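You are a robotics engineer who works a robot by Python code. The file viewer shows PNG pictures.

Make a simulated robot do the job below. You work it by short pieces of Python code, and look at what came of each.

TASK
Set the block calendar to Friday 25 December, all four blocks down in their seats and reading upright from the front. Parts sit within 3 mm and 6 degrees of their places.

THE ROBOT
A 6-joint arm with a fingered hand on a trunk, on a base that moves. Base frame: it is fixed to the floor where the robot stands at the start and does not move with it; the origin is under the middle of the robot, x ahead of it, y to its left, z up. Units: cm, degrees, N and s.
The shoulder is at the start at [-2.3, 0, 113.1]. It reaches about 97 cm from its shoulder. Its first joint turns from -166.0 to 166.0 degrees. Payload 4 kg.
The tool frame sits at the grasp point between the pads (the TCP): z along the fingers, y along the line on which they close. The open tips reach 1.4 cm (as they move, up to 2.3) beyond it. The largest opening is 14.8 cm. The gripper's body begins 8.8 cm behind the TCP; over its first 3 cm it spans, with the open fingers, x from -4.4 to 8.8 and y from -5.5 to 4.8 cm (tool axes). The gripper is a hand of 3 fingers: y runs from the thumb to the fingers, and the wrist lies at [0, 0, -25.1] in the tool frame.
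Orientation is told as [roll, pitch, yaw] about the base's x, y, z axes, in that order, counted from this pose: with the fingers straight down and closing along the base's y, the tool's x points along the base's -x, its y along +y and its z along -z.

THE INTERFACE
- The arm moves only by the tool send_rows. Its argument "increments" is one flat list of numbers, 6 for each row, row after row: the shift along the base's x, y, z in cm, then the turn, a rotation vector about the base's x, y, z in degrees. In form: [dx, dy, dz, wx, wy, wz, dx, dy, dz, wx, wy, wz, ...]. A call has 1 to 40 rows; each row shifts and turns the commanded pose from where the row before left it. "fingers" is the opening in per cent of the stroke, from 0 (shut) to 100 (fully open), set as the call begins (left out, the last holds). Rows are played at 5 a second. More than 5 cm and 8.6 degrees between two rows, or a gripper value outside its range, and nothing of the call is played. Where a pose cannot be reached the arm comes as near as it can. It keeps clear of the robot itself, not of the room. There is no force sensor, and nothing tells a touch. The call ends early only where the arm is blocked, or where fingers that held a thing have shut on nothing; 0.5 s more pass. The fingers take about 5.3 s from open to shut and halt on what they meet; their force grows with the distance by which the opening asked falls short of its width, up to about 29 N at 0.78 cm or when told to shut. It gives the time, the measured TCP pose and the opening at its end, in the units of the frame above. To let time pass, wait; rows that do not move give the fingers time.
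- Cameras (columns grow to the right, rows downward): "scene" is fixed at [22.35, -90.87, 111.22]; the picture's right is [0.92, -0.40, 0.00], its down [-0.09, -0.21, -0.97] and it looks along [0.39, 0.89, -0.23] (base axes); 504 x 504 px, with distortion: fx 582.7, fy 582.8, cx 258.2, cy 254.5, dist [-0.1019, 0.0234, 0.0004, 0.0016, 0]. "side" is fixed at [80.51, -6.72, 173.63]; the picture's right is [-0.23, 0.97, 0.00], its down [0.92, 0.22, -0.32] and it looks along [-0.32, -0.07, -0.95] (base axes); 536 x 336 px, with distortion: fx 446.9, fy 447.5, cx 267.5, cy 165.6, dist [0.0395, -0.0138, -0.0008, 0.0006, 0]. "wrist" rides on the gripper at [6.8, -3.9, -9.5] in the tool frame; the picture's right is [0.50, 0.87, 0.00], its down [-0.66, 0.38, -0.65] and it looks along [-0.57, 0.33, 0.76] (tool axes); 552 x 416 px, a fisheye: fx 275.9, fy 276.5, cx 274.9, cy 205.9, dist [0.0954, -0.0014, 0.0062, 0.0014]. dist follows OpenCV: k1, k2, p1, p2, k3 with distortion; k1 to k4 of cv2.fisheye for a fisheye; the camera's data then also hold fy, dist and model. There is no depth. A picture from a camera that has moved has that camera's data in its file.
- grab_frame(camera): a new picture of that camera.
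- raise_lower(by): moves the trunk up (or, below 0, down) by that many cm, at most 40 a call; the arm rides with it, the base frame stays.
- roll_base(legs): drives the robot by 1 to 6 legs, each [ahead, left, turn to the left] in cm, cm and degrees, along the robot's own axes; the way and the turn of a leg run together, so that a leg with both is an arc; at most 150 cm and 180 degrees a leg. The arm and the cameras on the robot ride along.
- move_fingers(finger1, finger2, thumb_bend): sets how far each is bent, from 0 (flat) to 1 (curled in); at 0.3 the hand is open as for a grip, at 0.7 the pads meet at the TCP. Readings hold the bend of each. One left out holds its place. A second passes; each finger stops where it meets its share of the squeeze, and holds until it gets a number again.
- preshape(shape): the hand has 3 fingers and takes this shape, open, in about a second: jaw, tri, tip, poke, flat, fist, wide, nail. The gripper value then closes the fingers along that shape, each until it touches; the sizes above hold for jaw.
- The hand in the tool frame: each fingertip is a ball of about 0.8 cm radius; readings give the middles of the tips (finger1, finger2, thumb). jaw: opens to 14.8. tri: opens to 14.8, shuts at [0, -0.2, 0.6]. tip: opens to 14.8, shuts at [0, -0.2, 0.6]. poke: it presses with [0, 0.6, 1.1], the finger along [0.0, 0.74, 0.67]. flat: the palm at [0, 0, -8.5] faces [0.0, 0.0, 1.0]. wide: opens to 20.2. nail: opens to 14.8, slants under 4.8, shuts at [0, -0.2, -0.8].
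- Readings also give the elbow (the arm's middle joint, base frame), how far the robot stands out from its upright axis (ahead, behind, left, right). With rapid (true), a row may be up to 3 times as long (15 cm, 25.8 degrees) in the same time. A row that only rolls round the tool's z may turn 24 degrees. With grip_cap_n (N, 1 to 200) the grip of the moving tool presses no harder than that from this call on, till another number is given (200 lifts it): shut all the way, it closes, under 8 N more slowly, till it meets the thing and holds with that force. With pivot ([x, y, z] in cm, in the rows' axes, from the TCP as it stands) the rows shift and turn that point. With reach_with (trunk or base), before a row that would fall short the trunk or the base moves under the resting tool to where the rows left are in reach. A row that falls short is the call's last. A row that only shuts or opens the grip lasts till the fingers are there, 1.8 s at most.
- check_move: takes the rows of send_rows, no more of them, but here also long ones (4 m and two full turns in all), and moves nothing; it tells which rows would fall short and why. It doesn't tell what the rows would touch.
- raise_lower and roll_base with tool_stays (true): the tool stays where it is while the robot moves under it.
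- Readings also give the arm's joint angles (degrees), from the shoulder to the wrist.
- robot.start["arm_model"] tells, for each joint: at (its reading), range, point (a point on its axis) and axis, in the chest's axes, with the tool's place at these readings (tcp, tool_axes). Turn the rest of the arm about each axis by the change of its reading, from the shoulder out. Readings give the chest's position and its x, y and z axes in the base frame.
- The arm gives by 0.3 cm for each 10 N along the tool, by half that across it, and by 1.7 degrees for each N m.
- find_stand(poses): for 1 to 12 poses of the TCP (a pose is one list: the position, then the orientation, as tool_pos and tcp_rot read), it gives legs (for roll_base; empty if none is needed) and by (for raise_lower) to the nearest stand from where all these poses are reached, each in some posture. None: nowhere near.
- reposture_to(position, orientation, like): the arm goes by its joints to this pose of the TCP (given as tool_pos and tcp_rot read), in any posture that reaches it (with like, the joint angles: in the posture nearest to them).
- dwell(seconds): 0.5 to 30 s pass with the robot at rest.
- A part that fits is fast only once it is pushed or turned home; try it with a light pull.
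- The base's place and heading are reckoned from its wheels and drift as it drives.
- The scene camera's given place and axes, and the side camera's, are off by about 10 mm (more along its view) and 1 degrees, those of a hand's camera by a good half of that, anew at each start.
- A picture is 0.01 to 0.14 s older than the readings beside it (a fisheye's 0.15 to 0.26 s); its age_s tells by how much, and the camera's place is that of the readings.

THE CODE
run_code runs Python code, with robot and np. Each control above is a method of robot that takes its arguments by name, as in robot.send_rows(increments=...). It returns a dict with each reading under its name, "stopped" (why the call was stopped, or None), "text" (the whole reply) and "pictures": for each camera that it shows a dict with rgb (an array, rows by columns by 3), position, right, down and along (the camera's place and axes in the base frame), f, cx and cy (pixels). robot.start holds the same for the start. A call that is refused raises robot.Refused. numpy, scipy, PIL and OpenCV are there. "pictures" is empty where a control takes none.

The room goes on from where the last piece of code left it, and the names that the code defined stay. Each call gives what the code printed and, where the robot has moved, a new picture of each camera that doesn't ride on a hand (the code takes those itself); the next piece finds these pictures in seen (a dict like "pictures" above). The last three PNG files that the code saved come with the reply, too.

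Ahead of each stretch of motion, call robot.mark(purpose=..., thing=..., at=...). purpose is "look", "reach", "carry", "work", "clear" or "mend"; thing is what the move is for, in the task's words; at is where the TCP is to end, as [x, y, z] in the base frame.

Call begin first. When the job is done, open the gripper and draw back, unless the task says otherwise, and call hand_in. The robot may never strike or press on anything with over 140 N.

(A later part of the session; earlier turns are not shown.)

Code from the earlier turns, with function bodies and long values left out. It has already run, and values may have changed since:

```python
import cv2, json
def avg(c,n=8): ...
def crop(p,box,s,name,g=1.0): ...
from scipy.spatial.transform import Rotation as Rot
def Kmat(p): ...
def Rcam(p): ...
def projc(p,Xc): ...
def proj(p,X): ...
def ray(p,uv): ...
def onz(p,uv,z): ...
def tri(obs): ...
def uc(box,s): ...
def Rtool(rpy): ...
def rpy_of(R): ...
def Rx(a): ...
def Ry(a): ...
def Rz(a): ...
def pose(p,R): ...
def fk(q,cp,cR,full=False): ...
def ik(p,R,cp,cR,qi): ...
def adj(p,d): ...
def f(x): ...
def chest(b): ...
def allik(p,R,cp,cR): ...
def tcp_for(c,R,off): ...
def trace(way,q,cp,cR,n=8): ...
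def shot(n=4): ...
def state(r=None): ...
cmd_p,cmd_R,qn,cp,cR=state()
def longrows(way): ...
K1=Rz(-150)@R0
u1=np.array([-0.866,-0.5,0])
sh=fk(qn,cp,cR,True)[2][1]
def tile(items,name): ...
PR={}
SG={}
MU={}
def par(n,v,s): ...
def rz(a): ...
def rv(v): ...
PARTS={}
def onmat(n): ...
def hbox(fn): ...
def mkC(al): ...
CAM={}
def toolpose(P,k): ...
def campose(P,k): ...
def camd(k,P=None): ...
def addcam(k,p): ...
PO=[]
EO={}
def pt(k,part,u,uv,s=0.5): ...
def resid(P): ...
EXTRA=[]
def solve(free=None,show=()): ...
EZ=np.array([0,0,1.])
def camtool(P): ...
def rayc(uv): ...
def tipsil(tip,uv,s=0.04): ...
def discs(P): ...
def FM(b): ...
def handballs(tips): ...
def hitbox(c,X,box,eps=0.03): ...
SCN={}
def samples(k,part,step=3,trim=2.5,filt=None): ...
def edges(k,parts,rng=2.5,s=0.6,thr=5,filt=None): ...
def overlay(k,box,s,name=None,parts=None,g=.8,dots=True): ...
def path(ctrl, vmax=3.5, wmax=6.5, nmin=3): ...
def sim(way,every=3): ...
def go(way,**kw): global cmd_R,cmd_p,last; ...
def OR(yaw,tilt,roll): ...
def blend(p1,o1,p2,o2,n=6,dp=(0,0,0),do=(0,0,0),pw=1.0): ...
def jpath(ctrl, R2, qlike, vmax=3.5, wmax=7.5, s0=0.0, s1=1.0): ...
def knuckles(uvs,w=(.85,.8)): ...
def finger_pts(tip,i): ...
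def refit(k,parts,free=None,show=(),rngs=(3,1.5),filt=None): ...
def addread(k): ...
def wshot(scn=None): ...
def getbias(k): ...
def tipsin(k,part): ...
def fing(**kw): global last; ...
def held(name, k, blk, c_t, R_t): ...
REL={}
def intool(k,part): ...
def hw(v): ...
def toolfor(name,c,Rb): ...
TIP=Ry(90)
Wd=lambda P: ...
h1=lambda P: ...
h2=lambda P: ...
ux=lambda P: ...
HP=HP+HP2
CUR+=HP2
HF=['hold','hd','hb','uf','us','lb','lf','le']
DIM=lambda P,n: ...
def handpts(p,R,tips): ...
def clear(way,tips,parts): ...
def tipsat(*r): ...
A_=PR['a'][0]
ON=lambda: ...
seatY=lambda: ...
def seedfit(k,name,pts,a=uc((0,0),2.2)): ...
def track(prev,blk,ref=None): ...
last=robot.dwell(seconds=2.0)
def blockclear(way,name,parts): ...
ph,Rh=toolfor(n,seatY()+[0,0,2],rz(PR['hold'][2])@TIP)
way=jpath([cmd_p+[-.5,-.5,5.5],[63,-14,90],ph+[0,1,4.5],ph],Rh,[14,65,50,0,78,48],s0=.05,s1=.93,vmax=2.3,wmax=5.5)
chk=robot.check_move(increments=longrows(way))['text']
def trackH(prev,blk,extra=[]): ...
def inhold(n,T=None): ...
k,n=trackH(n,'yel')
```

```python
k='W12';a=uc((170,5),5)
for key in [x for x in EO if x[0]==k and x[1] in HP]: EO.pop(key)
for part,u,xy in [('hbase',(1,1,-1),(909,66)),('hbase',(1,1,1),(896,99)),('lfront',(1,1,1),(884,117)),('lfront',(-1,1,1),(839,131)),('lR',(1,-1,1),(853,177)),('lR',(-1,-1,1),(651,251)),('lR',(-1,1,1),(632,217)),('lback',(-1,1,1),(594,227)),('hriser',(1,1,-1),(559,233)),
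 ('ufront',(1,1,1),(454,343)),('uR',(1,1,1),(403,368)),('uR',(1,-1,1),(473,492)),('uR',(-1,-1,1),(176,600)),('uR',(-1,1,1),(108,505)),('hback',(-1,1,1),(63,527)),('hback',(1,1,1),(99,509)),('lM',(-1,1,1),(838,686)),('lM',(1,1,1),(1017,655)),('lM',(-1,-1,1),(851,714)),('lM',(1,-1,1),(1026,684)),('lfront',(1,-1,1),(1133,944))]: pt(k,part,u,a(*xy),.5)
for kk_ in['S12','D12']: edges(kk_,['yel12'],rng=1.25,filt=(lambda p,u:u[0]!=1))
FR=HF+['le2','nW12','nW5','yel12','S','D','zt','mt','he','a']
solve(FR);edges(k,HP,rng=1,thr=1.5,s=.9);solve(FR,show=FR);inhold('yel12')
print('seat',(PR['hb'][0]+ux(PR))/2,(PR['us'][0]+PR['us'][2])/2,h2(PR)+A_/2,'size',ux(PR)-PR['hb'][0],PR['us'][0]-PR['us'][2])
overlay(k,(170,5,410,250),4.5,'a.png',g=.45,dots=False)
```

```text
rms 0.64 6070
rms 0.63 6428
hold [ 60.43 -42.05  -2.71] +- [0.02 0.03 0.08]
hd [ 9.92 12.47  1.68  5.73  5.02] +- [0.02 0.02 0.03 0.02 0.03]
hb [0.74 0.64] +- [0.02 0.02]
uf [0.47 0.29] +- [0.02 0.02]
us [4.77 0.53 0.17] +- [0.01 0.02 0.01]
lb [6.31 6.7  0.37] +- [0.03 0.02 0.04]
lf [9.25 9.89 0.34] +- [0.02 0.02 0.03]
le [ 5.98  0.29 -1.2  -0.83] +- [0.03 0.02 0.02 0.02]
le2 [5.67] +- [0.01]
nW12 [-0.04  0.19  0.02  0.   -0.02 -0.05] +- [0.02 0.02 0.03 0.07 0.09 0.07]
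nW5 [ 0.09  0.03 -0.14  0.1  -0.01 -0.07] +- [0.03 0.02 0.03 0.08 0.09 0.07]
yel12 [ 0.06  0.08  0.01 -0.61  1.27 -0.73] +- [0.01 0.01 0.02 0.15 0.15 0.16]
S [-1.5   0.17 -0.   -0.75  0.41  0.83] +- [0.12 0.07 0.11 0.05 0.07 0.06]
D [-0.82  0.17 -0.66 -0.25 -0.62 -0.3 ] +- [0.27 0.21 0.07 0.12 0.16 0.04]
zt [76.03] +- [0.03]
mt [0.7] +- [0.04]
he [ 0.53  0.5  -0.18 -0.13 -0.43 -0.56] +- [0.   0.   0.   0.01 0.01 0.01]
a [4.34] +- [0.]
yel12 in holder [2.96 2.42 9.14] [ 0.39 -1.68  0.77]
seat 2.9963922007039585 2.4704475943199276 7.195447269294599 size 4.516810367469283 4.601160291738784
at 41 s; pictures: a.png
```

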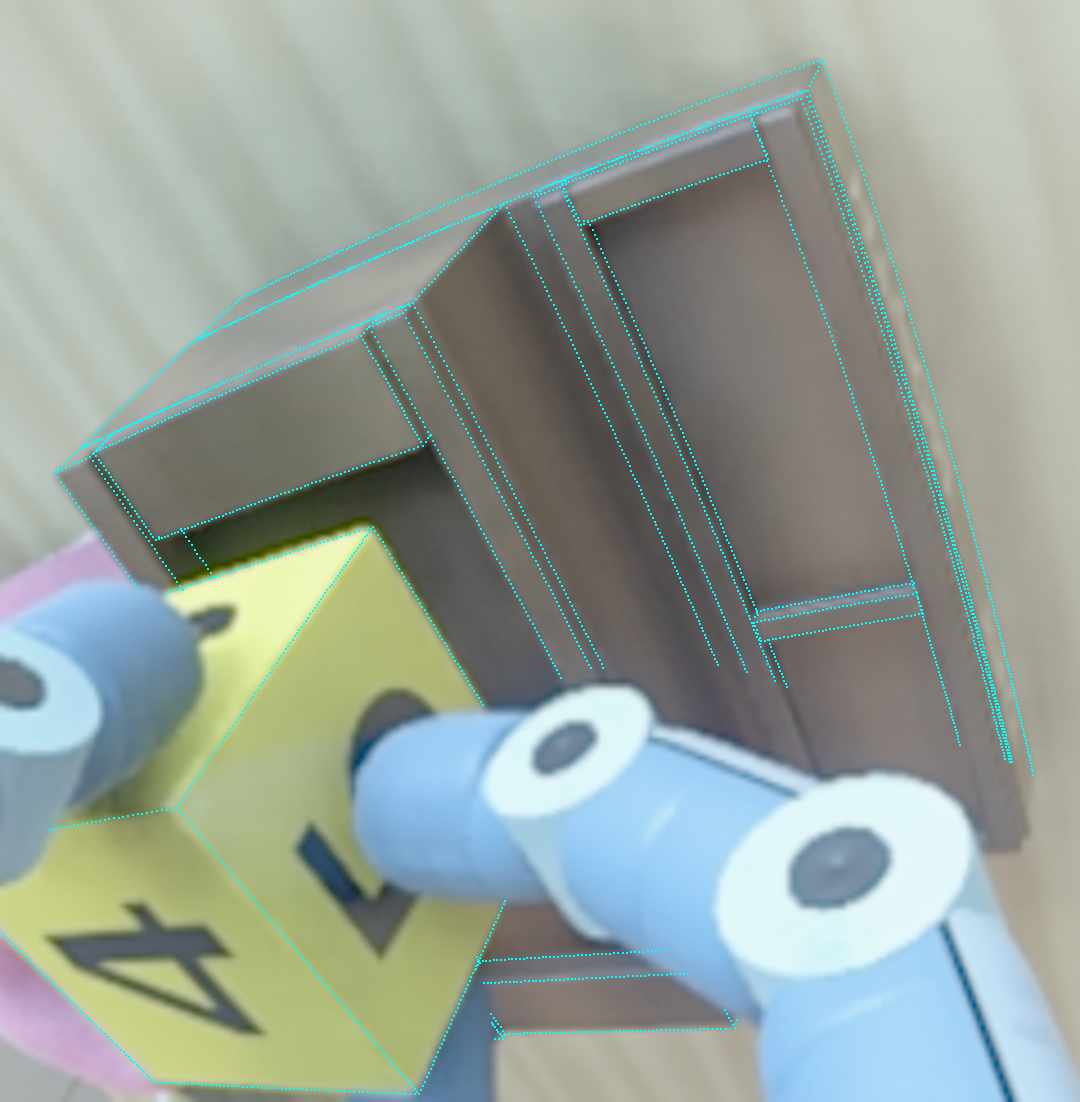

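```python
def aim(k,n,c_loc,Rloc):
    # commanded pose that puts the held block at c_loc (holder frame), relative to the pose fitted in shot k
    p,R=toolfor(n,hw(c_loc),rz(PR['hold'][2])@Rloc);t,Rt=toolpose(PR,k);return cmd_p+(p-t),R@Rt.T@cmd_R
A_=PR['a'][0];sY=np.array([(PR['hb'][0]+ux(PR))/2,(PR['us'][0]+PR['us'][2])/2,h2(PR)+A_/2])
p1,R1=aim('W12','yel12',sY+[0,0,.02],TIP)
way=path([(p1+[0,0,1.4],R1),(p1+[0,0,.7],R1),(p1,R1)],vmax=.45);sim(way,0)
go(way)
def trackH(prev,blk,extra=[]):
    k=wshot();n=blk+k[1:];held(n,k,blk,*REL[prev](PR))
    refit(k,[n],free=[n],show=[n],rngs=(5,3,1.5));locate(k,extra)
    tipsin(k,n);inhold(n);return k,n
def locate(k,extra=[]):
    # coarse search for the best-matching shift, then edge fit on the holder
    g=cv2.GaussianBlur(CAM[k]['rgb'].astype(np.float32)**.5,(0,0),.8);gx=cv2.Sobel(g,cv2.CV_32F,1,0);gy=cv2.Sobel(g,cv2.CV_32F,0,1)
    X=[];N=[]
    for part in HP+extra:
        c,R,h=PARTS[part](PR)
        for u,U,uv,tt in samples(k,part): X.append((U*h)@R.T+c);N.append(np.c_[-tt[:,1],tt[:,0]])
    X=np.concatenate(X);N=np.concatenate(N);p=camd(k);best=(0,0);gr=np.arange(-.3,.31,.06)
    for d in np.array(np.meshgrid(gr,gr,gr)).reshape(3,-1).T:
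        uv=proj(p,X-d).astype(np.float32);s=lambda im:cv2.remap(im,uv[:,:1],uv[:,1:],cv2.INTER_LINEAR)[:,0]
        v=np.sqrt(np.linalg.norm(s(gx)*N[:,:1]+s(gy)*N[:,1:],axis=1)).sum()
        if v>best[0]:best=(v,d)
    PR['n'+k][:3]+=best[1]
    for g_ in(1.25,1): edges(k,HP,rng=g_,thr=1.5,s=.9);edges(k,extra,rng=1.5);solve(['n'+k])
    print('n'+k,PR['n'+k])
k,n=trackH('yel12','yel');overlay(k,(150,5,430,290),4,'a.png',dots=False,g=.5)
addcam('S13',avg('scene'));SCN['S13']=CUR+[n];overlay('S13',(375,305,504,455),7,'b.png',g=.55,dots=False)
```

```text
rows 8 max step [0. 1. 2. 0. 1. 0.] min|J5| 82.0 err 0.0
t: 42.6
tool_pos: [66.3, -39.54, 84.02]
tcp_rot: [-13.1, -20.7, -147.4]
finger_gap: 3.8
shape: jaw
bend: [0.73, 0.58, 0.56]
fingertips: [[0.22, 0.07, 0.19], [-2.7, 1.6, 0.52], [-0.04, -3.27, 0.47]]
joint angles: [13.5, 66.9, 0.0, 44.3, -3.7, 85.5, 46.8]
elbow: [45.38, -31.63, 120.02]
joints allow a turn about the tool's z of: [120.0, -220.0]
trunk travel left (down, up): [-28.0, 3.7]
robot x, y, heading: [11.74, -23.24, -0.3]
stands out: [70.9, 27.4, 35.8, 26.0]
chest position: [6.53, -23.12, 113.44]
chest axes: [[0.992, -0.0072, -0.1259], [0.0072, 1.0, 0.0], [0.1259, -0.0009, 0.992]]
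off [-0.01  0.21  0.2 ] [0.   0.02 0.26]
W13
rms 0.63 6460
rms 0.63 6463
rms 0.63 6461
yel13 [-0.12  0.03  0.05 -1.78  2.59  0.21] +- [0.02 0.01 0.02 0.18 0.16 0.19]
rms 0.62 6829
rms 0.62 6822
nW13 [-0.09  0.09 -0.04  0.02  0.05  0.06]
tips in yel13 [[-0.16  0.23  2.96]
 [-0.64 -2.64  1.38]
 [-0.81  2.9   1.01]] half [2.17 2.17 2.17]
yel13 in holder [2.92 2.42 7.29] [-0.15 -2.62  0.1 ]
at 43 s; pictures: scene, side, a.png, b.png
```

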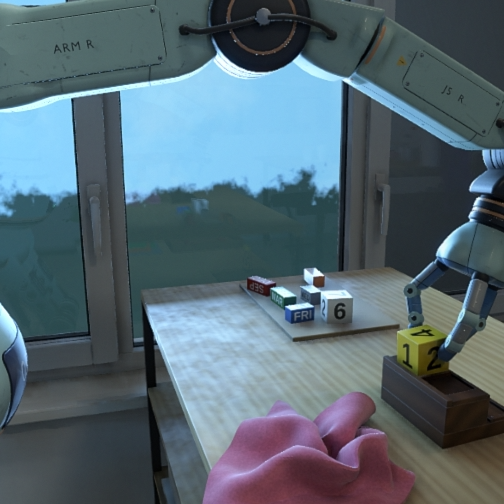

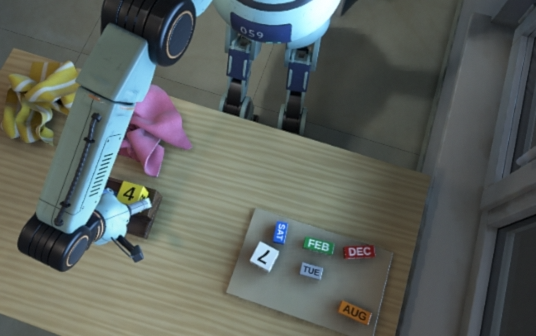

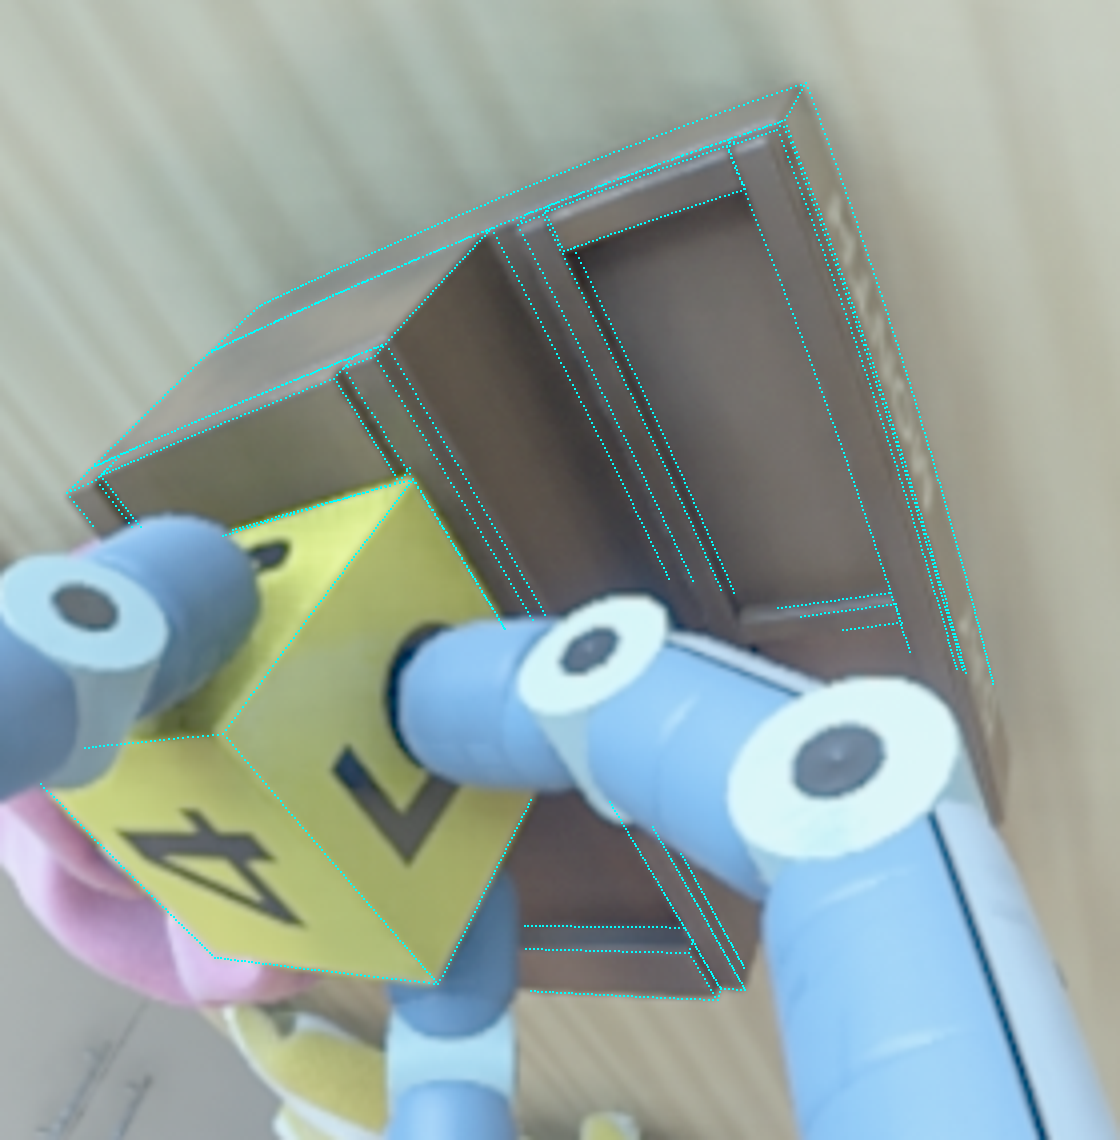

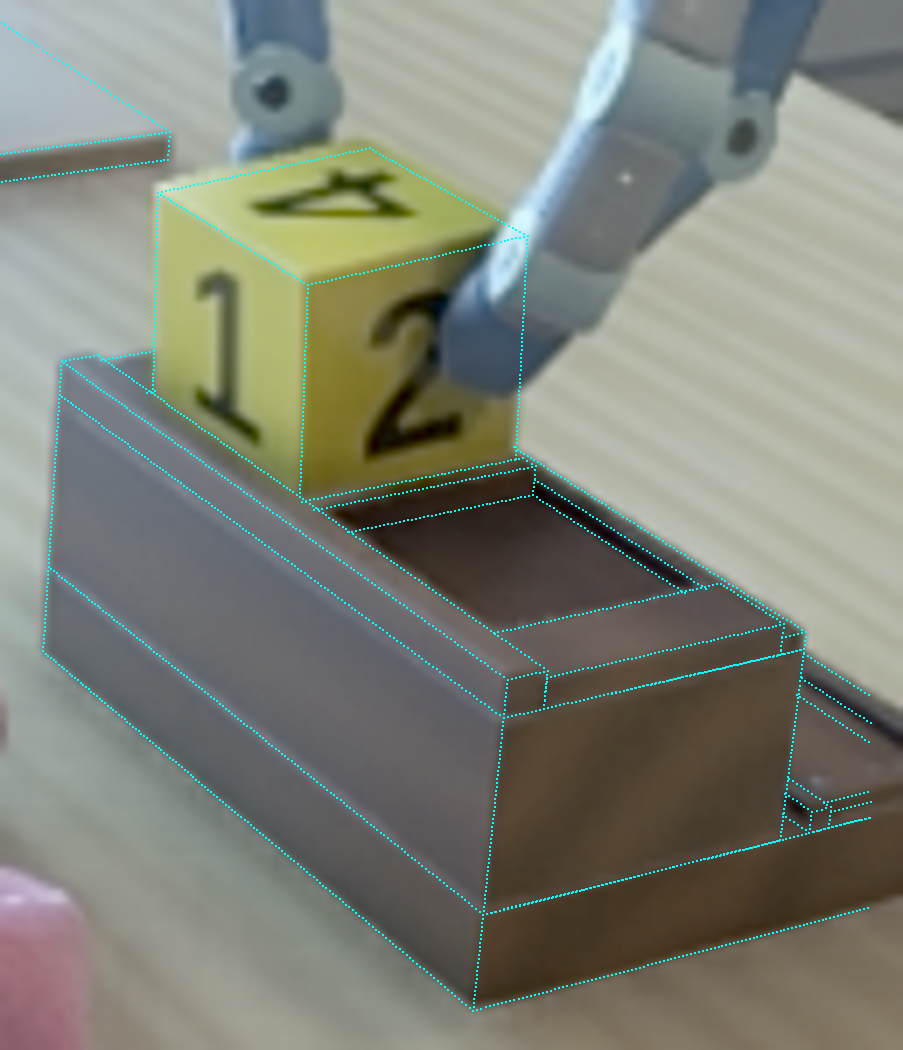

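```python
edges('S13',['yel13'],rng=2);edges('S13',HP,rng=1,thr=3,s=1.2);solve(['yel13','nW13']);edges('S13',['yel13'],rng=1.5);solve(['yel13','nW13']);inhold('yel13')
i1=overlay('W13',(225,100,295,170),8,g=.5,parts=['yel13']);tile([(CAM['W13'],(225,100,295,170),8,.5),(CAM['W12'],(225,100,295,170),8,.5)],'a.png')
c,Rb,h=PARTS['yel13'](PR)
print([(u,(proj(camd('W13'),c+Rb@(np.array(u)*h))[0]+.5-[225,100])*8) for u in [(1,1,1),(1,0,1),(1,1,0)]])
tile([(CAM['S13'],(390,315,470,400),8,.55),(CAM['S0'],(390,315,470,400),8,.55)],'b.png')
```

```text
rms 0.62 7124
rms 0.62 7126
yel13 in holder [2.99 2.5  7.36] [-0.14 -2.78 -0.49]
[((1, 1, 1), array([231.75, 194.65])), ((1, 0, 1), array([394.83, 465.86])), ((1, 1, 0), array([-13.74, 258.76]))]
at 43 s; pictures: a.png, b.png
```

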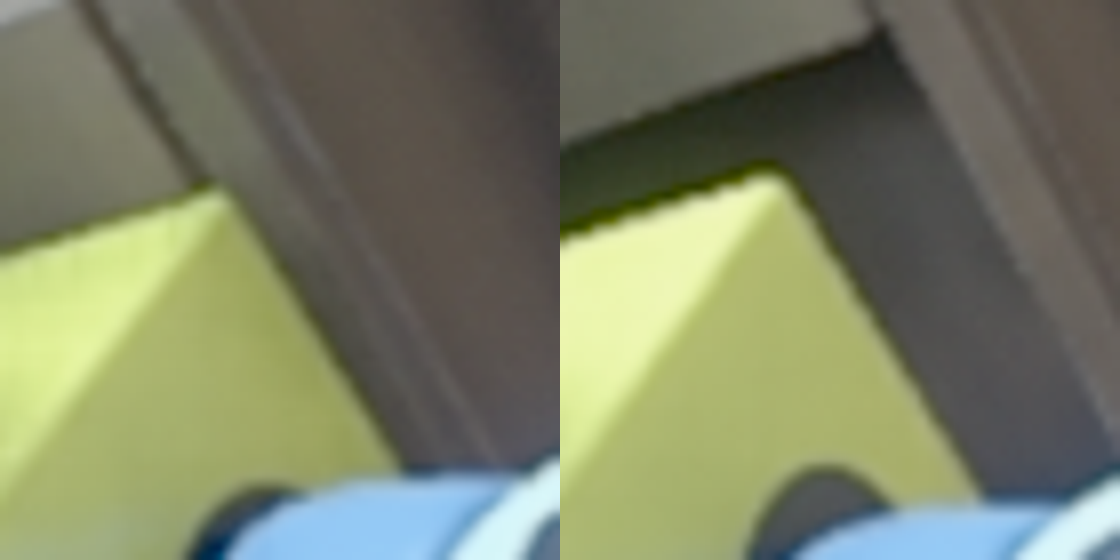

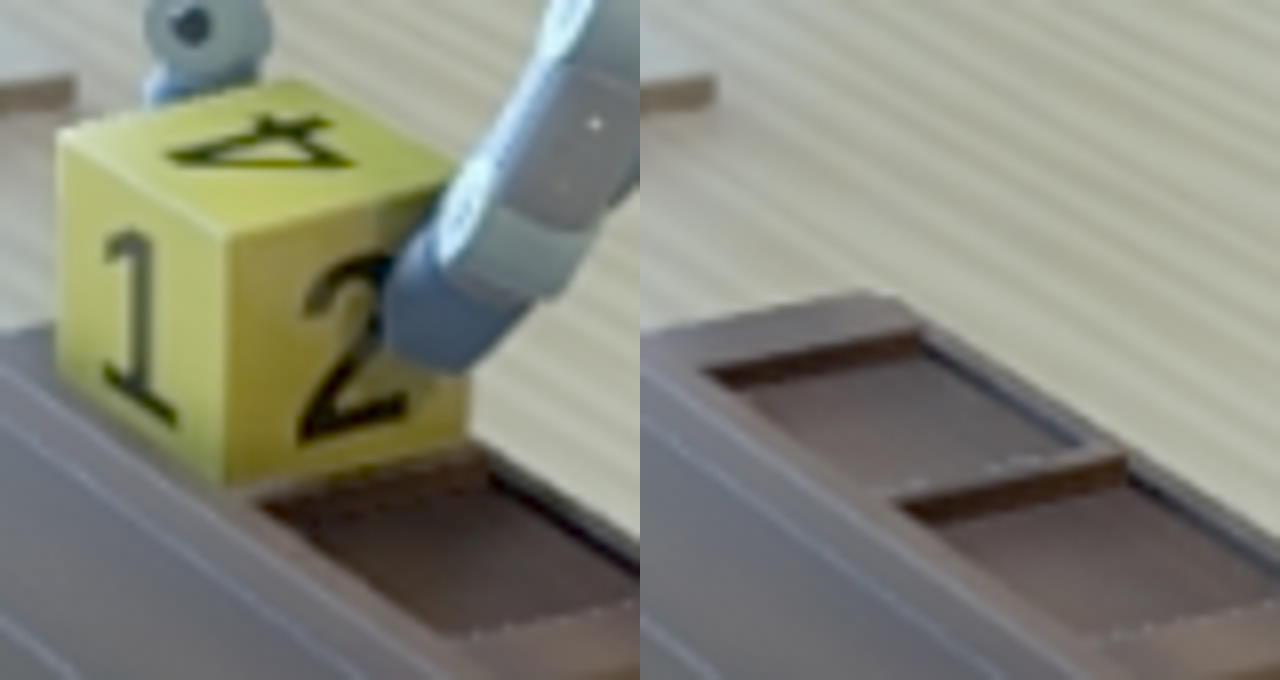

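```python
p1,R1=aim('W13','yel13',[2.92,2.49,7.31],Ry(-.6)@TIP);print(p1-cmd_p)
go(path([(p1,R1)],vmax=.3,wmax=1.5))
def addS(k,n,c='scene'):
    ks=('S' if c=='scene' else 'D')+k[1:];addcam(ks,avg(c));SCN[ks]=CUR+[n];edges(ks,HP,rng=1,thr=3,s=1.2)
    for g in(2,1.5): edges(ks,[n],rng=g);solve([n,'n'+k])
    inhold(n);return ks
k,n=trackH('yel13','yel');ks=addS(k,n)
tile([(CAM['W13'],(225,100,295,170),8,.5),(CAM[k],(225,100,295,170),8,.5)],'a.png');overlay(ks,(375,305,504,455),6,'b.png',g=.55,dots=False)
```

```text
[-0.05  0.02 -0.15]
t: 43.6
tool_pos: [66.3, -39.66, 83.8]
tcp_rot: [-14.5, -22.2, -146.6]
finger_gap: 3.99
shape: jaw
bend: [0.74, 0.58, 0.56]
fingertips: [[0.18, 0.04, 0.16], [-2.76, 1.49, 0.47], [-0.04, -3.27, 0.47]]
joint angles: [13.3, 69.8, 0.0, 39.0, -4.1, 89.8, 46.3]
elbow: [46.17, -31.77, 118.03]
joints allow a turn about the tool's z of: [120.0, -210.0]
trunk travel left (down, up): [-28.0, 3.7]
robot x, y, heading: [11.74, -23.24, -0.3]
stands out: [71.8, 27.4, 35.9, 26.0]
chest position: [6.54, -23.11, 113.44]
chest axes: [[0.992, -0.0071, -0.1261], [0.0071, 1.0, -0.0001], [0.1261, -0.0008, 0.992]]
off [0.04 0.08 0.13] [ 0.04 -0.19  0.05]
W14
rms 0.63 7213
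rms 0.62 7218
rms 0.62 7210
yel14 [-0.11  0.02  0.08 -1.32  1.4  -0.6 ] +- [0.02 0.01 0.02 0.19 0.16 0.19]
rms 0.62 7585
rms 0.62 7567
nW14 [-0.1   0.09 -0.04 -0.18 -0.02 -0.3 ]
tips in yel14 [[-0.1   0.24  2.97]
 [-0.68 -2.57  1.36]
 [-0.76  2.91  1.09]] half [2.17 2.17 2.17]
yel14 in holder [2.9  2.39 7.28] [-0.2  -2.79  0.45]
rms 0.61 7870
rms 0.61 7871
yel14 in holder [2.95 2.45 7.34] [-0.2  -2.98 -0.09]
at 44 s; pictures: scene, side, a.png, b.png
```

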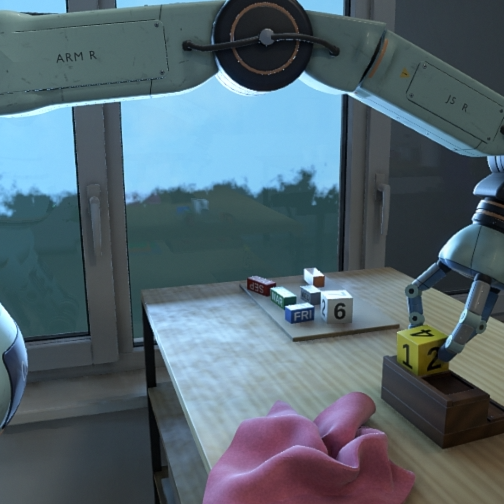

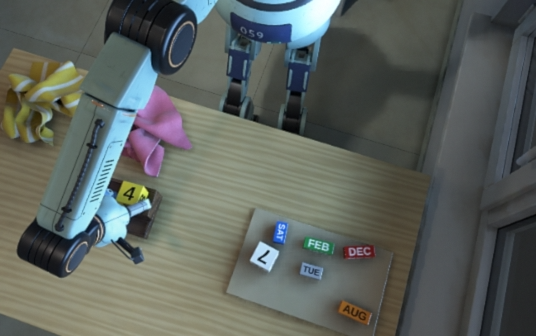

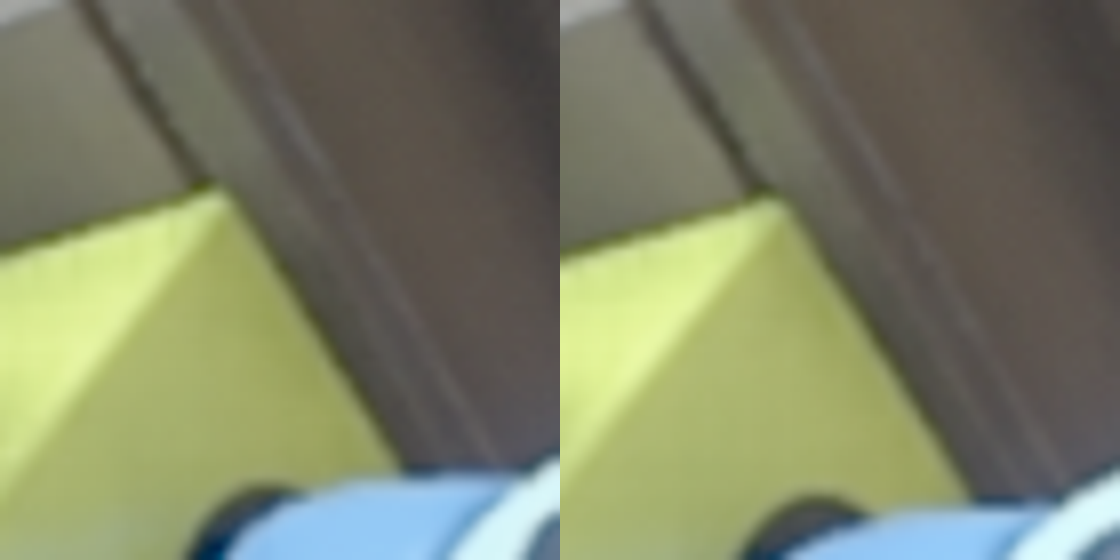

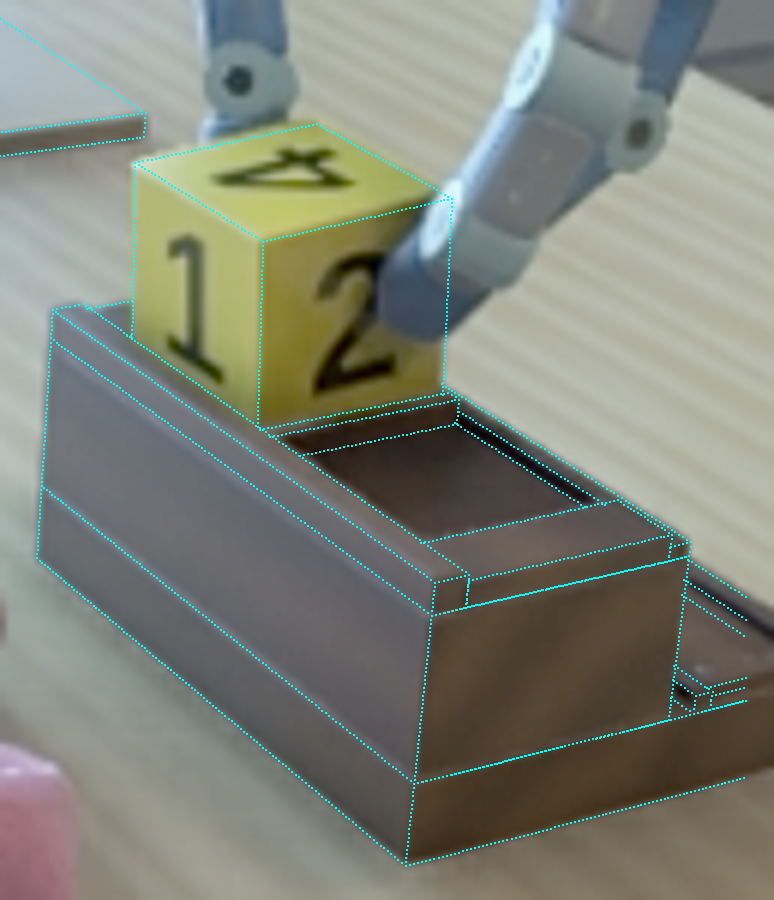

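```python
ex=rz(PR['hold'][2])[:,0];ey=rz(PR['hold'][2])[:,1];p=cmd_p.copy();R=cmd_R
go([(p+ex*dx+EZ*dz,R) for dx,dz in [(-.05,.2),(-.15,.32),(-.24,.3),(-.24,.15),(-.22,0),(-.18,-.08)]])
k,n=trackH('yel14','yel');ks=addS(k,n)
tile([(CAM['W13'],(225,100,295,170),8,.5),(CAM[k],(225,100,295,170),8,.5)],'a.png');overlay(ks,(375,305,504,455),6,'b.png',g=.55,dots=False)
```

```text
t: 45.1
tool_pos: [66.09, -39.66, 83.66]
tcp_rot: [-14.7, -22.3, -146.5]
finger_gap: 3.89
shape: jaw
bend: [0.73, 0.58, 0.56]
fingertips: [[0.39, 0.04, 0.22], [-2.59, 1.57, 0.47], [-0.04, -3.27, 0.47]]
joint angles: [13.4, 69.2, 0.0, 40.6, -4.1, 88.9, 46.3]
elbow: [45.98, -32.01, 118.41]
joints allow a turn about the tool's z of: [120.0, -210.0]
trunk travel left (down, up): [-28.0, 3.7]
robot x, y, heading: [11.74, -23.24, -0.3]
stands out: [71.5, 27.4, 35.9, 26.0]
chest position: [6.59, -23.12, 113.44]
chest axes: [[0.9919, -0.0071, -0.1264], [0.0072, 1.0, 0.0], [0.1264, -0.0009, 0.992]]
off [0.01 0.07 0.07] [ 0.14 -0.    0.08]
W15
rms 0.62 7952
rms 0.62 7947
rms 0.61 7947
yel15 [ 0.12  0.05 -0.08  1.59 -2.01 -1.26] +- [0.05 0.02 0.05 0.26 0.27 0.28]
rms 0.61 8319
rms 0.61 8312
nW15 [ 0.01  0.13  0.04  0.01  0.05 -0.28]
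tips in yel15 [[-0.03  0.26  2.91]
 [-0.64 -2.62  1.28]
 [-0.72  2.83  0.88]] half [2.17 2.17 2.17]
yel15 in holder [2.9  2.42 7.16] [ 0.71 -0.22  0.81]
rms 0.61 8613
rms 0.61 8611
yel15 in holder [2.91 2.46 7.17] [ 0.77 -0.23  0.3 ]
at 45 s; pictures: scene, side, a.png, b.png
```

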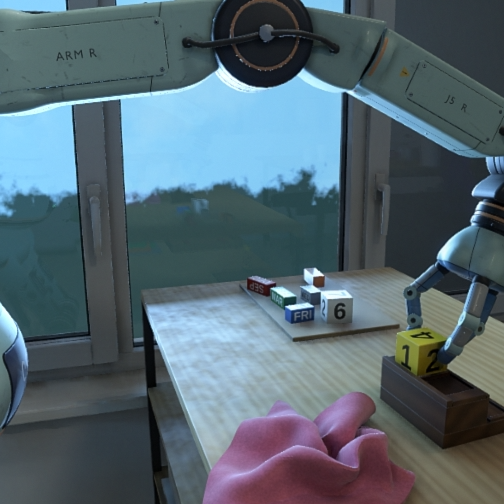

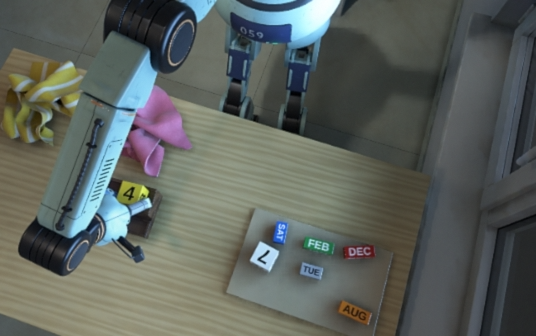

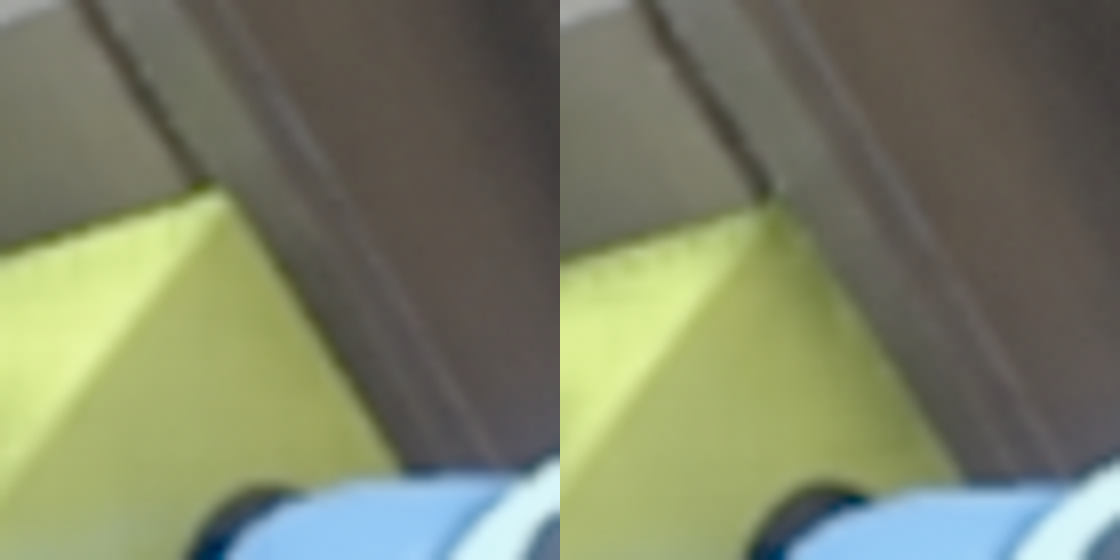

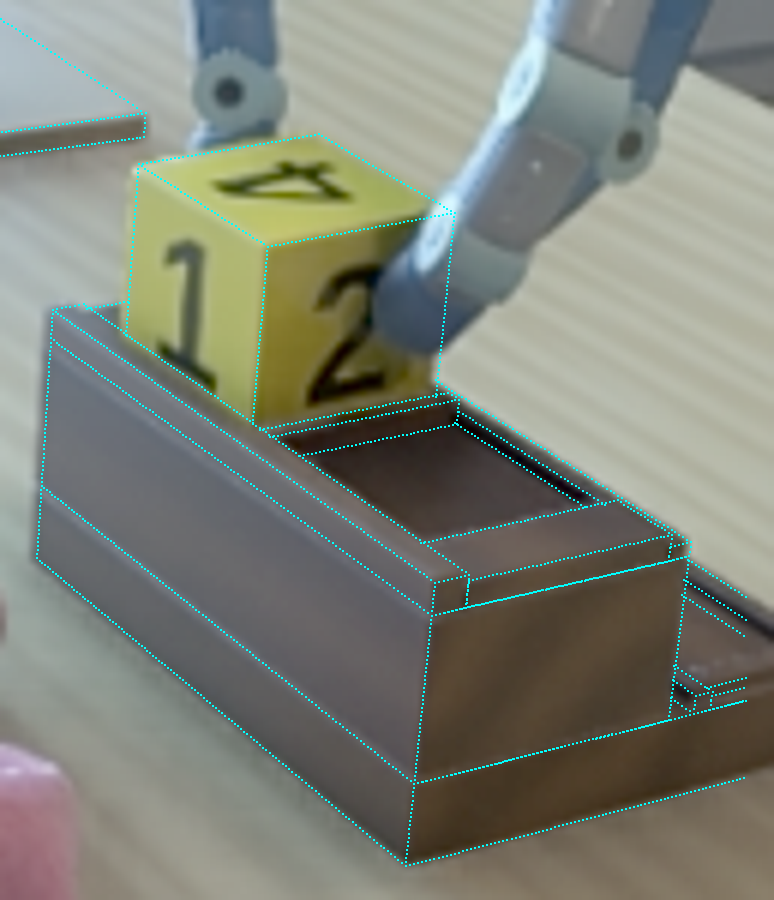

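```python
def inseat(name,blk,c,R0_):
    par(name,np.zeros(6),np.array([.5,.5,.5,8,8,8.]));c=np.array(c,float)
    PARTS[name]=lambda P:(np.array([*P['hold'][:2],P['zt'][0]])+rz(P['hold'][2])@(c+P[name][:3]),rz(P['hold'][2])@rv(P[name][3:])@R0_,np.array(DIM(P,blk))/2)
inseat('yelS','yel',sY,TIP);CUR.append('yelS')
zm=PR['zt'][0]+PR['mt'][0];Rw=Rz(PR['white'][2])
Rg=Rw@Rz(90)@K1;pin=np.array([*PR['white'][:2],zm+3.35])+Rw@[0,.6,0]
pg=tcp_for(pin,Rg,1.72*u1+[0,0,.6]);pre=pg+[0,0,3.5]
clear([(pg+(pre-pg)*t,Rg) for t in np.linspace(0,1,8)],tipsat(4.15),CUR)
way=[(cmd_p,cmd_R)]*5+path([(cmd_p+[.5,0,6],cmd_R),(pre+[0,-8,5],Rz(-12)@Rg),(pre+[0,0,2],Rg),(pre,Rg)],vmax=3,wmax=7.5);sim(way,4);clear(way,tipsat(4.15),CUR)
chk=robot.check_move(increments=longrows(way))['text'];assert chk.startswith('every'),chk
robot.mark(purpose='clear',thing='day block with the 5',at=[float(v) for v in cmd_p])
go(way[:1],fingers=46)
assert min(np.hypot(*np.array(last['fingertips'])[1:,:2].T))>3.85
robot.mark(purpose='reach',thing='day block with the 2',at=[float(v) for v in pg])
go(way[5:])
def forget():
    PO.clear();EO.clear();EXTRA.clear()
KEEP=(list(PO),dict(EO),list(EXTRA),{k_:v.copy() for k_,v in PR.items()});forget()
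ON=lambda:[n for n in CUR if n not in HP+['mat'] and not n.endswith('S')]
k=wshot();refit(k,ON(),free=['n'+k],show=['n'+k],rngs=(4,2,1.5));bias=getbias(k);overlay(k,(0,0,552,416),2.2,'a.png',dots=False)
addcam('S16',avg('scene'));SCN['S16']=list(CUR);overlay('S16',(375,305,504,455),6,'b.png',g=.55,dots=False)
```

```text
{'white': (0.6, 'th'), 'blue': (0.22, 'th'), 'grey': (0.98, 'f1')}
0 [ 66.08 -39.73  83.59] [13. 69. 41. -4. 89. 46.] 0.0
4 [ 66.08 -39.73  83.59] [13. 69. 41. -4. 89. 46.] 0.0
8 [ 67.11 -34.92  88.72] [ 9. 58. 54. -4. 82. 39.] 0.0
12 [ 68.37 -25.13  89.31] [ 0. 48. 71. -4. 64. 21.] 0.0
16 [ 69.43 -14.24  88.27] [-9. 45. 78. -2. 50.  3.] 0.0
20 [69.5  -8.1  84.18] [-14.  51.  75.  -2.  48.  -1.] 0.0
rows 21 max step [2. 4. 6. 1. 5. 5.] min|J5| 48.0 err 0.0
{'white': (2.06, 'th'), 'hriser': (2.07, 'f2'), 'ufront': (2.26, 'f2'), 'uR': (1.62, 'th'), 'uM': (1.73, 'f2'), 'lfront': (2.35, 'f1'), 'yelS': (0.41, 'f2')}
t: 46.5
tool_pos: [66.11, -39.66, 83.49]
tcp_rot: [-14.7, -22.3, -146.4]
finger_gap: 6.93
shape: jaw
bend: [0.52, 0.51, 0.51]
fingertips: [[3.52, 2.12, 0.54], [-3.7, 2.13, 0.49], [0.02, -4.22, 0.6]]
joint angles: [13.4, 69.3, 0.0, 40.6, -4.1, 88.9, 46.3]
elbow: [45.8, -31.64, 118.27]
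joints allow a turn about the tool's z of: [120.0, -210.0]
trunk travel left (down, up): [-28.0, 3.7]
robot x, y, heading: [11.74, -23.24, -0.3]
stands out: [71.5, 27.4, 35.9, 26.0]
chest position: [6.58, -23.12, 113.44]
chest axes: [[0.992, -0.0071, -0.1264], [0.0072, 1.0, 0.0], [0.1264, -0.0009, 0.992]]
off [ 0.03  0.07 -0.1 ] [ 0.14 -0.    0.18]
t: 50.1
tool_pos: [69.57, -8.07, 84.29]
tcp_rot: [0.2, 0.3, -73.8]
finger_gap: 6.94
shape: jaw
bend: [0.52, 0.51, 0.51]
fingertips: [[3.54, 2.06, 0.53], [-3.7, 2.13, 0.49], [0.02, -4.22, 0.6]]
joint angles: [-14.4, 51.0, 0.0, 74.2, -2.1, 47.7, -0.9]
elbow: [42.38, -15.41, 129.52]
joints allow a turn about the tool's z of: [170.0, -170.0]
trunk travel left (down, up): [-28.0, 3.7]
robot x, y, heading: [11.74, -23.24, -0.3]
stands out: [63.9, 27.4, 35.8, 26.0]
chest position: [6.58, -23.12, 113.44]
chest axes: [[0.992, -0.0071, -0.1263], [0.0072, 1.0, 0.0], [0.1263, -0.0009, 0.992]]
off [0.07 0.03 0.11] [ 0.34 -0.11  0.02]
W16
rms 1.18 348
rms 0.76 353
rms 0.75 352
nW16 [-0.13  0.1  -0.09 -0.13  0.16 -0.02] +- [0.01 0.01 0.01 0.06 0.07 0.02]
bias [0.05 0.04 0.  ] [-0.02  0.1   0.07]
at 50 s; pictures: scene, side, a.png, b.png
```

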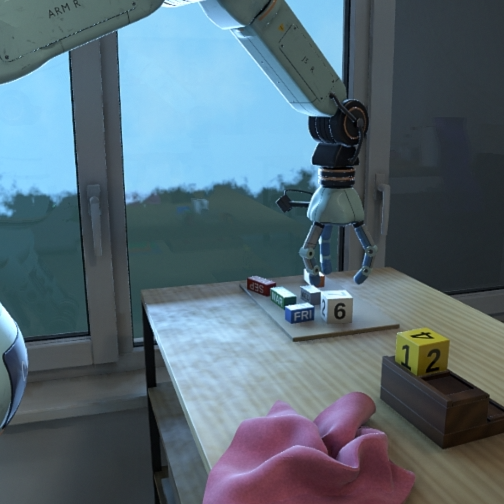

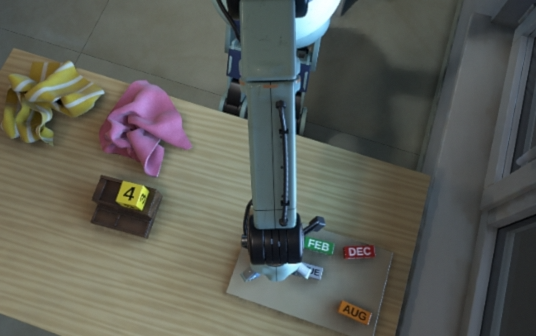

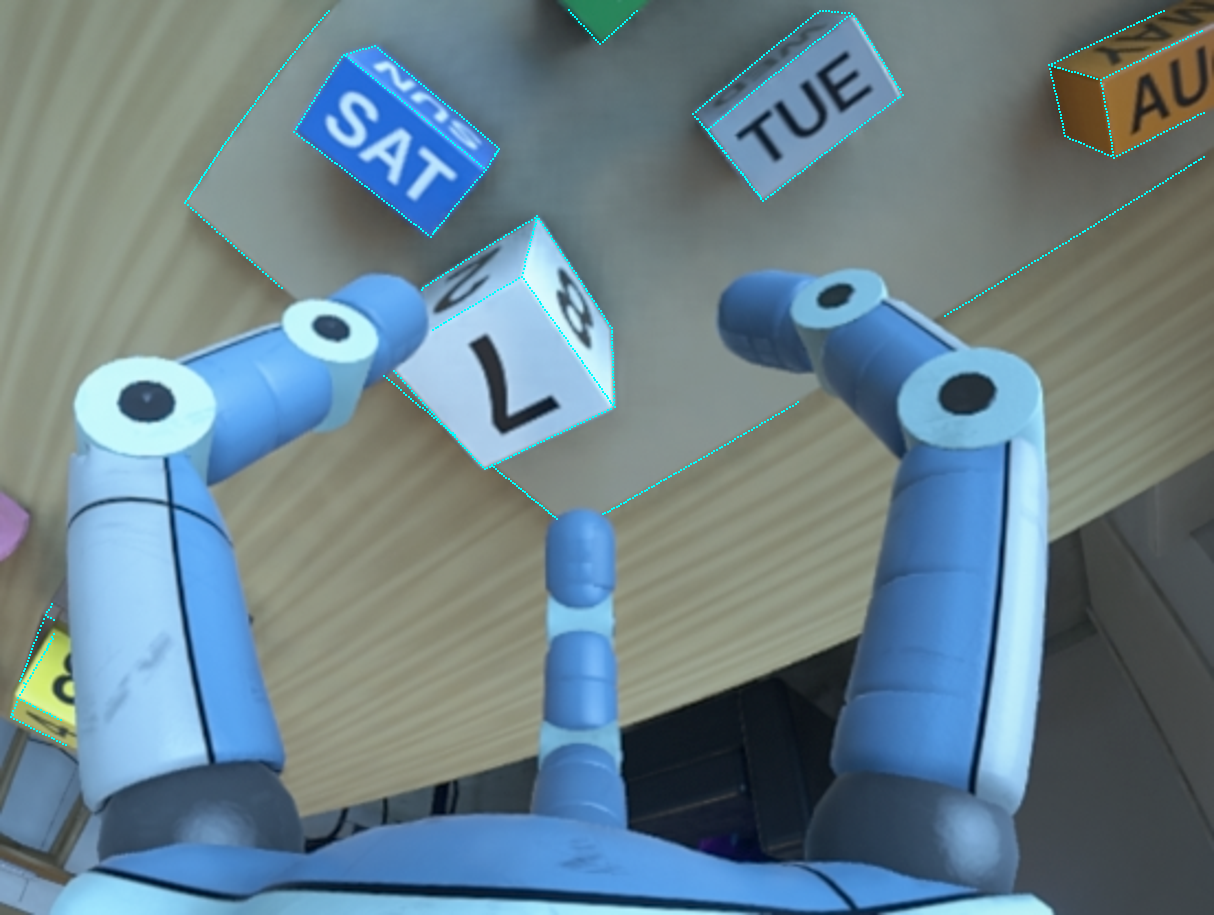

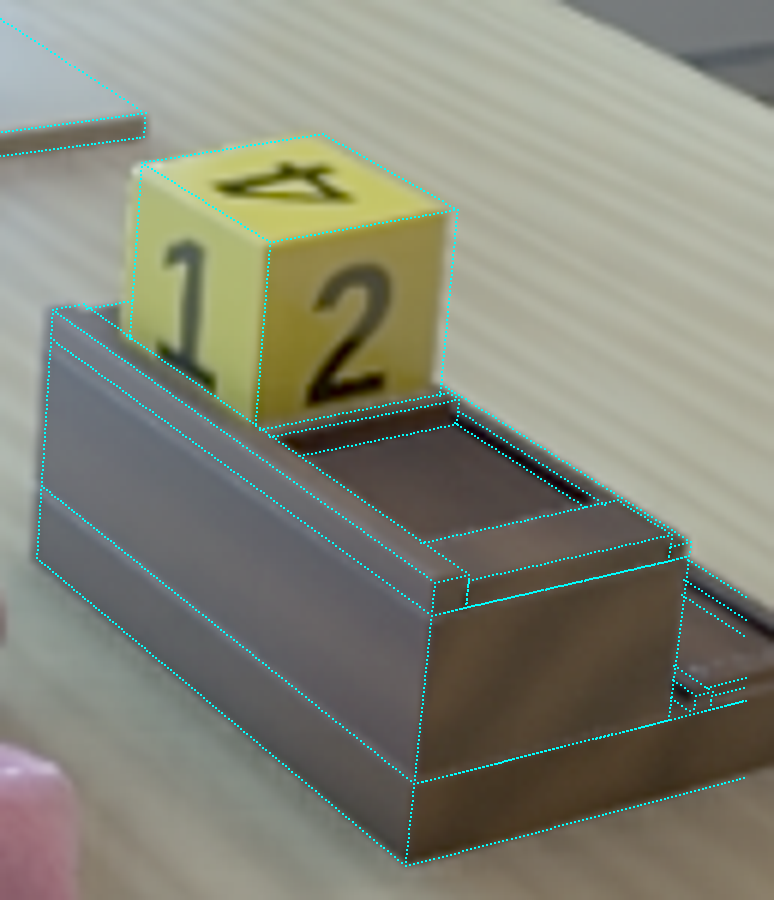

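```python
MU['hold'][:]=PR['hold'];SG['hold'][:]=(.15,.1,1.5)
addcam('D16',avg('side'));SCN['D16']=list(CUR)
for g in(1.5,1.25,1):
    edges('S16',HP,rng=g,thr=3,s=1.2);edges('D16',HP,rng=g,thr=8,s=1.2);edges('S16',['yelS'],rng=2);edges('D16',['yelS'],rng=1.25);solve(['hold','yelS'])
print(PR['hold'],PR['yelS'])
solve(['nW16','white','blue'],show=['white','blue']);bias=getbias('W16')
Rw=Rz(PR['white'][2]);Rg=Rw@Rz(90)@K1;pin=np.array([*PR['white'][:2],zm+3.35])+Rw@[0,.6,0];pg=tcp_for(pin,Rg,1.72*u1+[0,0,.6])
go(path([(pg-bias[0],bias[1].T@Rg)],vmax=1.3))
k=wshot();refit(k,ON(),free=['n'+k],rngs=(4,2,1.5));tipsin(k,'white');kW=k
t,R=toolpose(PR,k);assert np.linalg.norm(t-pg)<.35
go([(cmd_p,cmd_R)]*3,fingers=0)
k=wshot();refit(k,[n for n in ON() if n!='white'],free=['n'+k],rngs=(4,2,1.5));n='white'+k[1:]
held(n,k,'white',*intool(kW,'white'));refit(k,[n],free=[n],show=[n],rngs=(5,3,1.5));tipsin(k,n);overlay(k,(0,0,552,416),2.2,'a.png',dots=False)
```

```text
rms 0.6 933
rms 0.58 915
rms 0.56 902
[ 60.37 -42.05  -2.36] [-0.1   0.03 -0.03  0.29 -1.07  1.48]
rms 0.53 905
white [ 68.94 -10.4  -14.17] +- [0.01 0.01 0.17]
blue [63.13 -8.3   1.47] +- [0.01 0.01 0.27]
bias [0.05 0.02 0.03] [-0.04  0.04  0.11]
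t: 51.6
tool_pos: [69.59, -7.98, 80.57]
tcp_rot: [0.0, 0.3, -74.3]
finger_gap: 6.95
shape: jaw
bend: [0.52, 0.51, 0.51]
fingertips: [[3.54, 2.06, 0.53], [-3.7, 2.13, 0.49], [0.02, -4.2, 0.5]]
joint angles: [-14.3, 54.8, 0.0, 73.2, -2.1, 45.0, -0.4]
elbow: [43.16, -15.46, 127.17]
joints allow a turn about the tool's z of: [170.0, -170.0]
trunk travel left (down, up): [-28.0, 3.7]
robot x, y, heading: [11.74, -23.24, -0.3]
stands out: [63.8, 27.4, 35.9, 26.0]
chest position: [6.57, -23.12, 113.44]
chest axes: [[0.992, -0.0071, -0.1263], [0.0072, 1.0, 0.0], [0.1263, -0.0009, 0.992]]
off [ 0.14  0.19 -0.08] [ 0.25  0.12 -0.03]
W17
rms 0.62 1254
rms 0.58 1269
rms 0.58 1269
tips in white [[-0.02  6.52  1.33]
 [ 3.65  0.28  1.36]
 [-3.69  0.35  1.37]] half [2.17 2.17 2.17]
t: 55.9
tool_pos: [69.59, -7.98, 80.55]
tcp_rot: [0.0, 0.3, -74.3]
finger_gap: 3.64
shape: jaw
bend: [0.73, 0.58, 0.57]
fingertips: [[0.16, 0.2, 0.33], [-2.68, 1.69, 0.51], [0.02, -3.05, 0.43]]
joint angles: [-14.3, 54.8, 0.0, 73.2, -2.1, 44.9, -0.4]
elbow: [43.16, -15.46, 127.17]
joints allow a turn about the tool's z of: [170.0, -170.0]
trunk travel left (down, up): [-28.0, 3.7]
robot x, y, heading: [11.74, -23.24, -0.3]
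stands out: [63.4, 27.4, 35.9, 26.0]
chest position: [6.58, -23.12, 113.44]
chest axes: [[0.992, -0.0071, -0.1264], [0.0072, 1.0, 0.0], [0.1264, -0.0009, 0.992]]
off [ 0.14  0.19 -0.1 ] [ 0.25  0.12 -0.03]
W18
rms 0.66 1511
rms 0.61 1516
rms 0.6 1514
rms 0.63 1558
rms 0.62 1563
rms 0.61 1579
white18 [-0.02 -0.03 -0.37 -1.91 -0.01 -1.19] +- [0.02 0.01 0.02 0.26 0.47 0.2 ]
tips in white18 [[ 0.15  2.71  1.11]
 [ 2.82  0.93  0.88]
 [-2.63  1.02  1.13]] half [2.17 2.17 2.17]
at 56 s; pictures: scene, side, a.png
```

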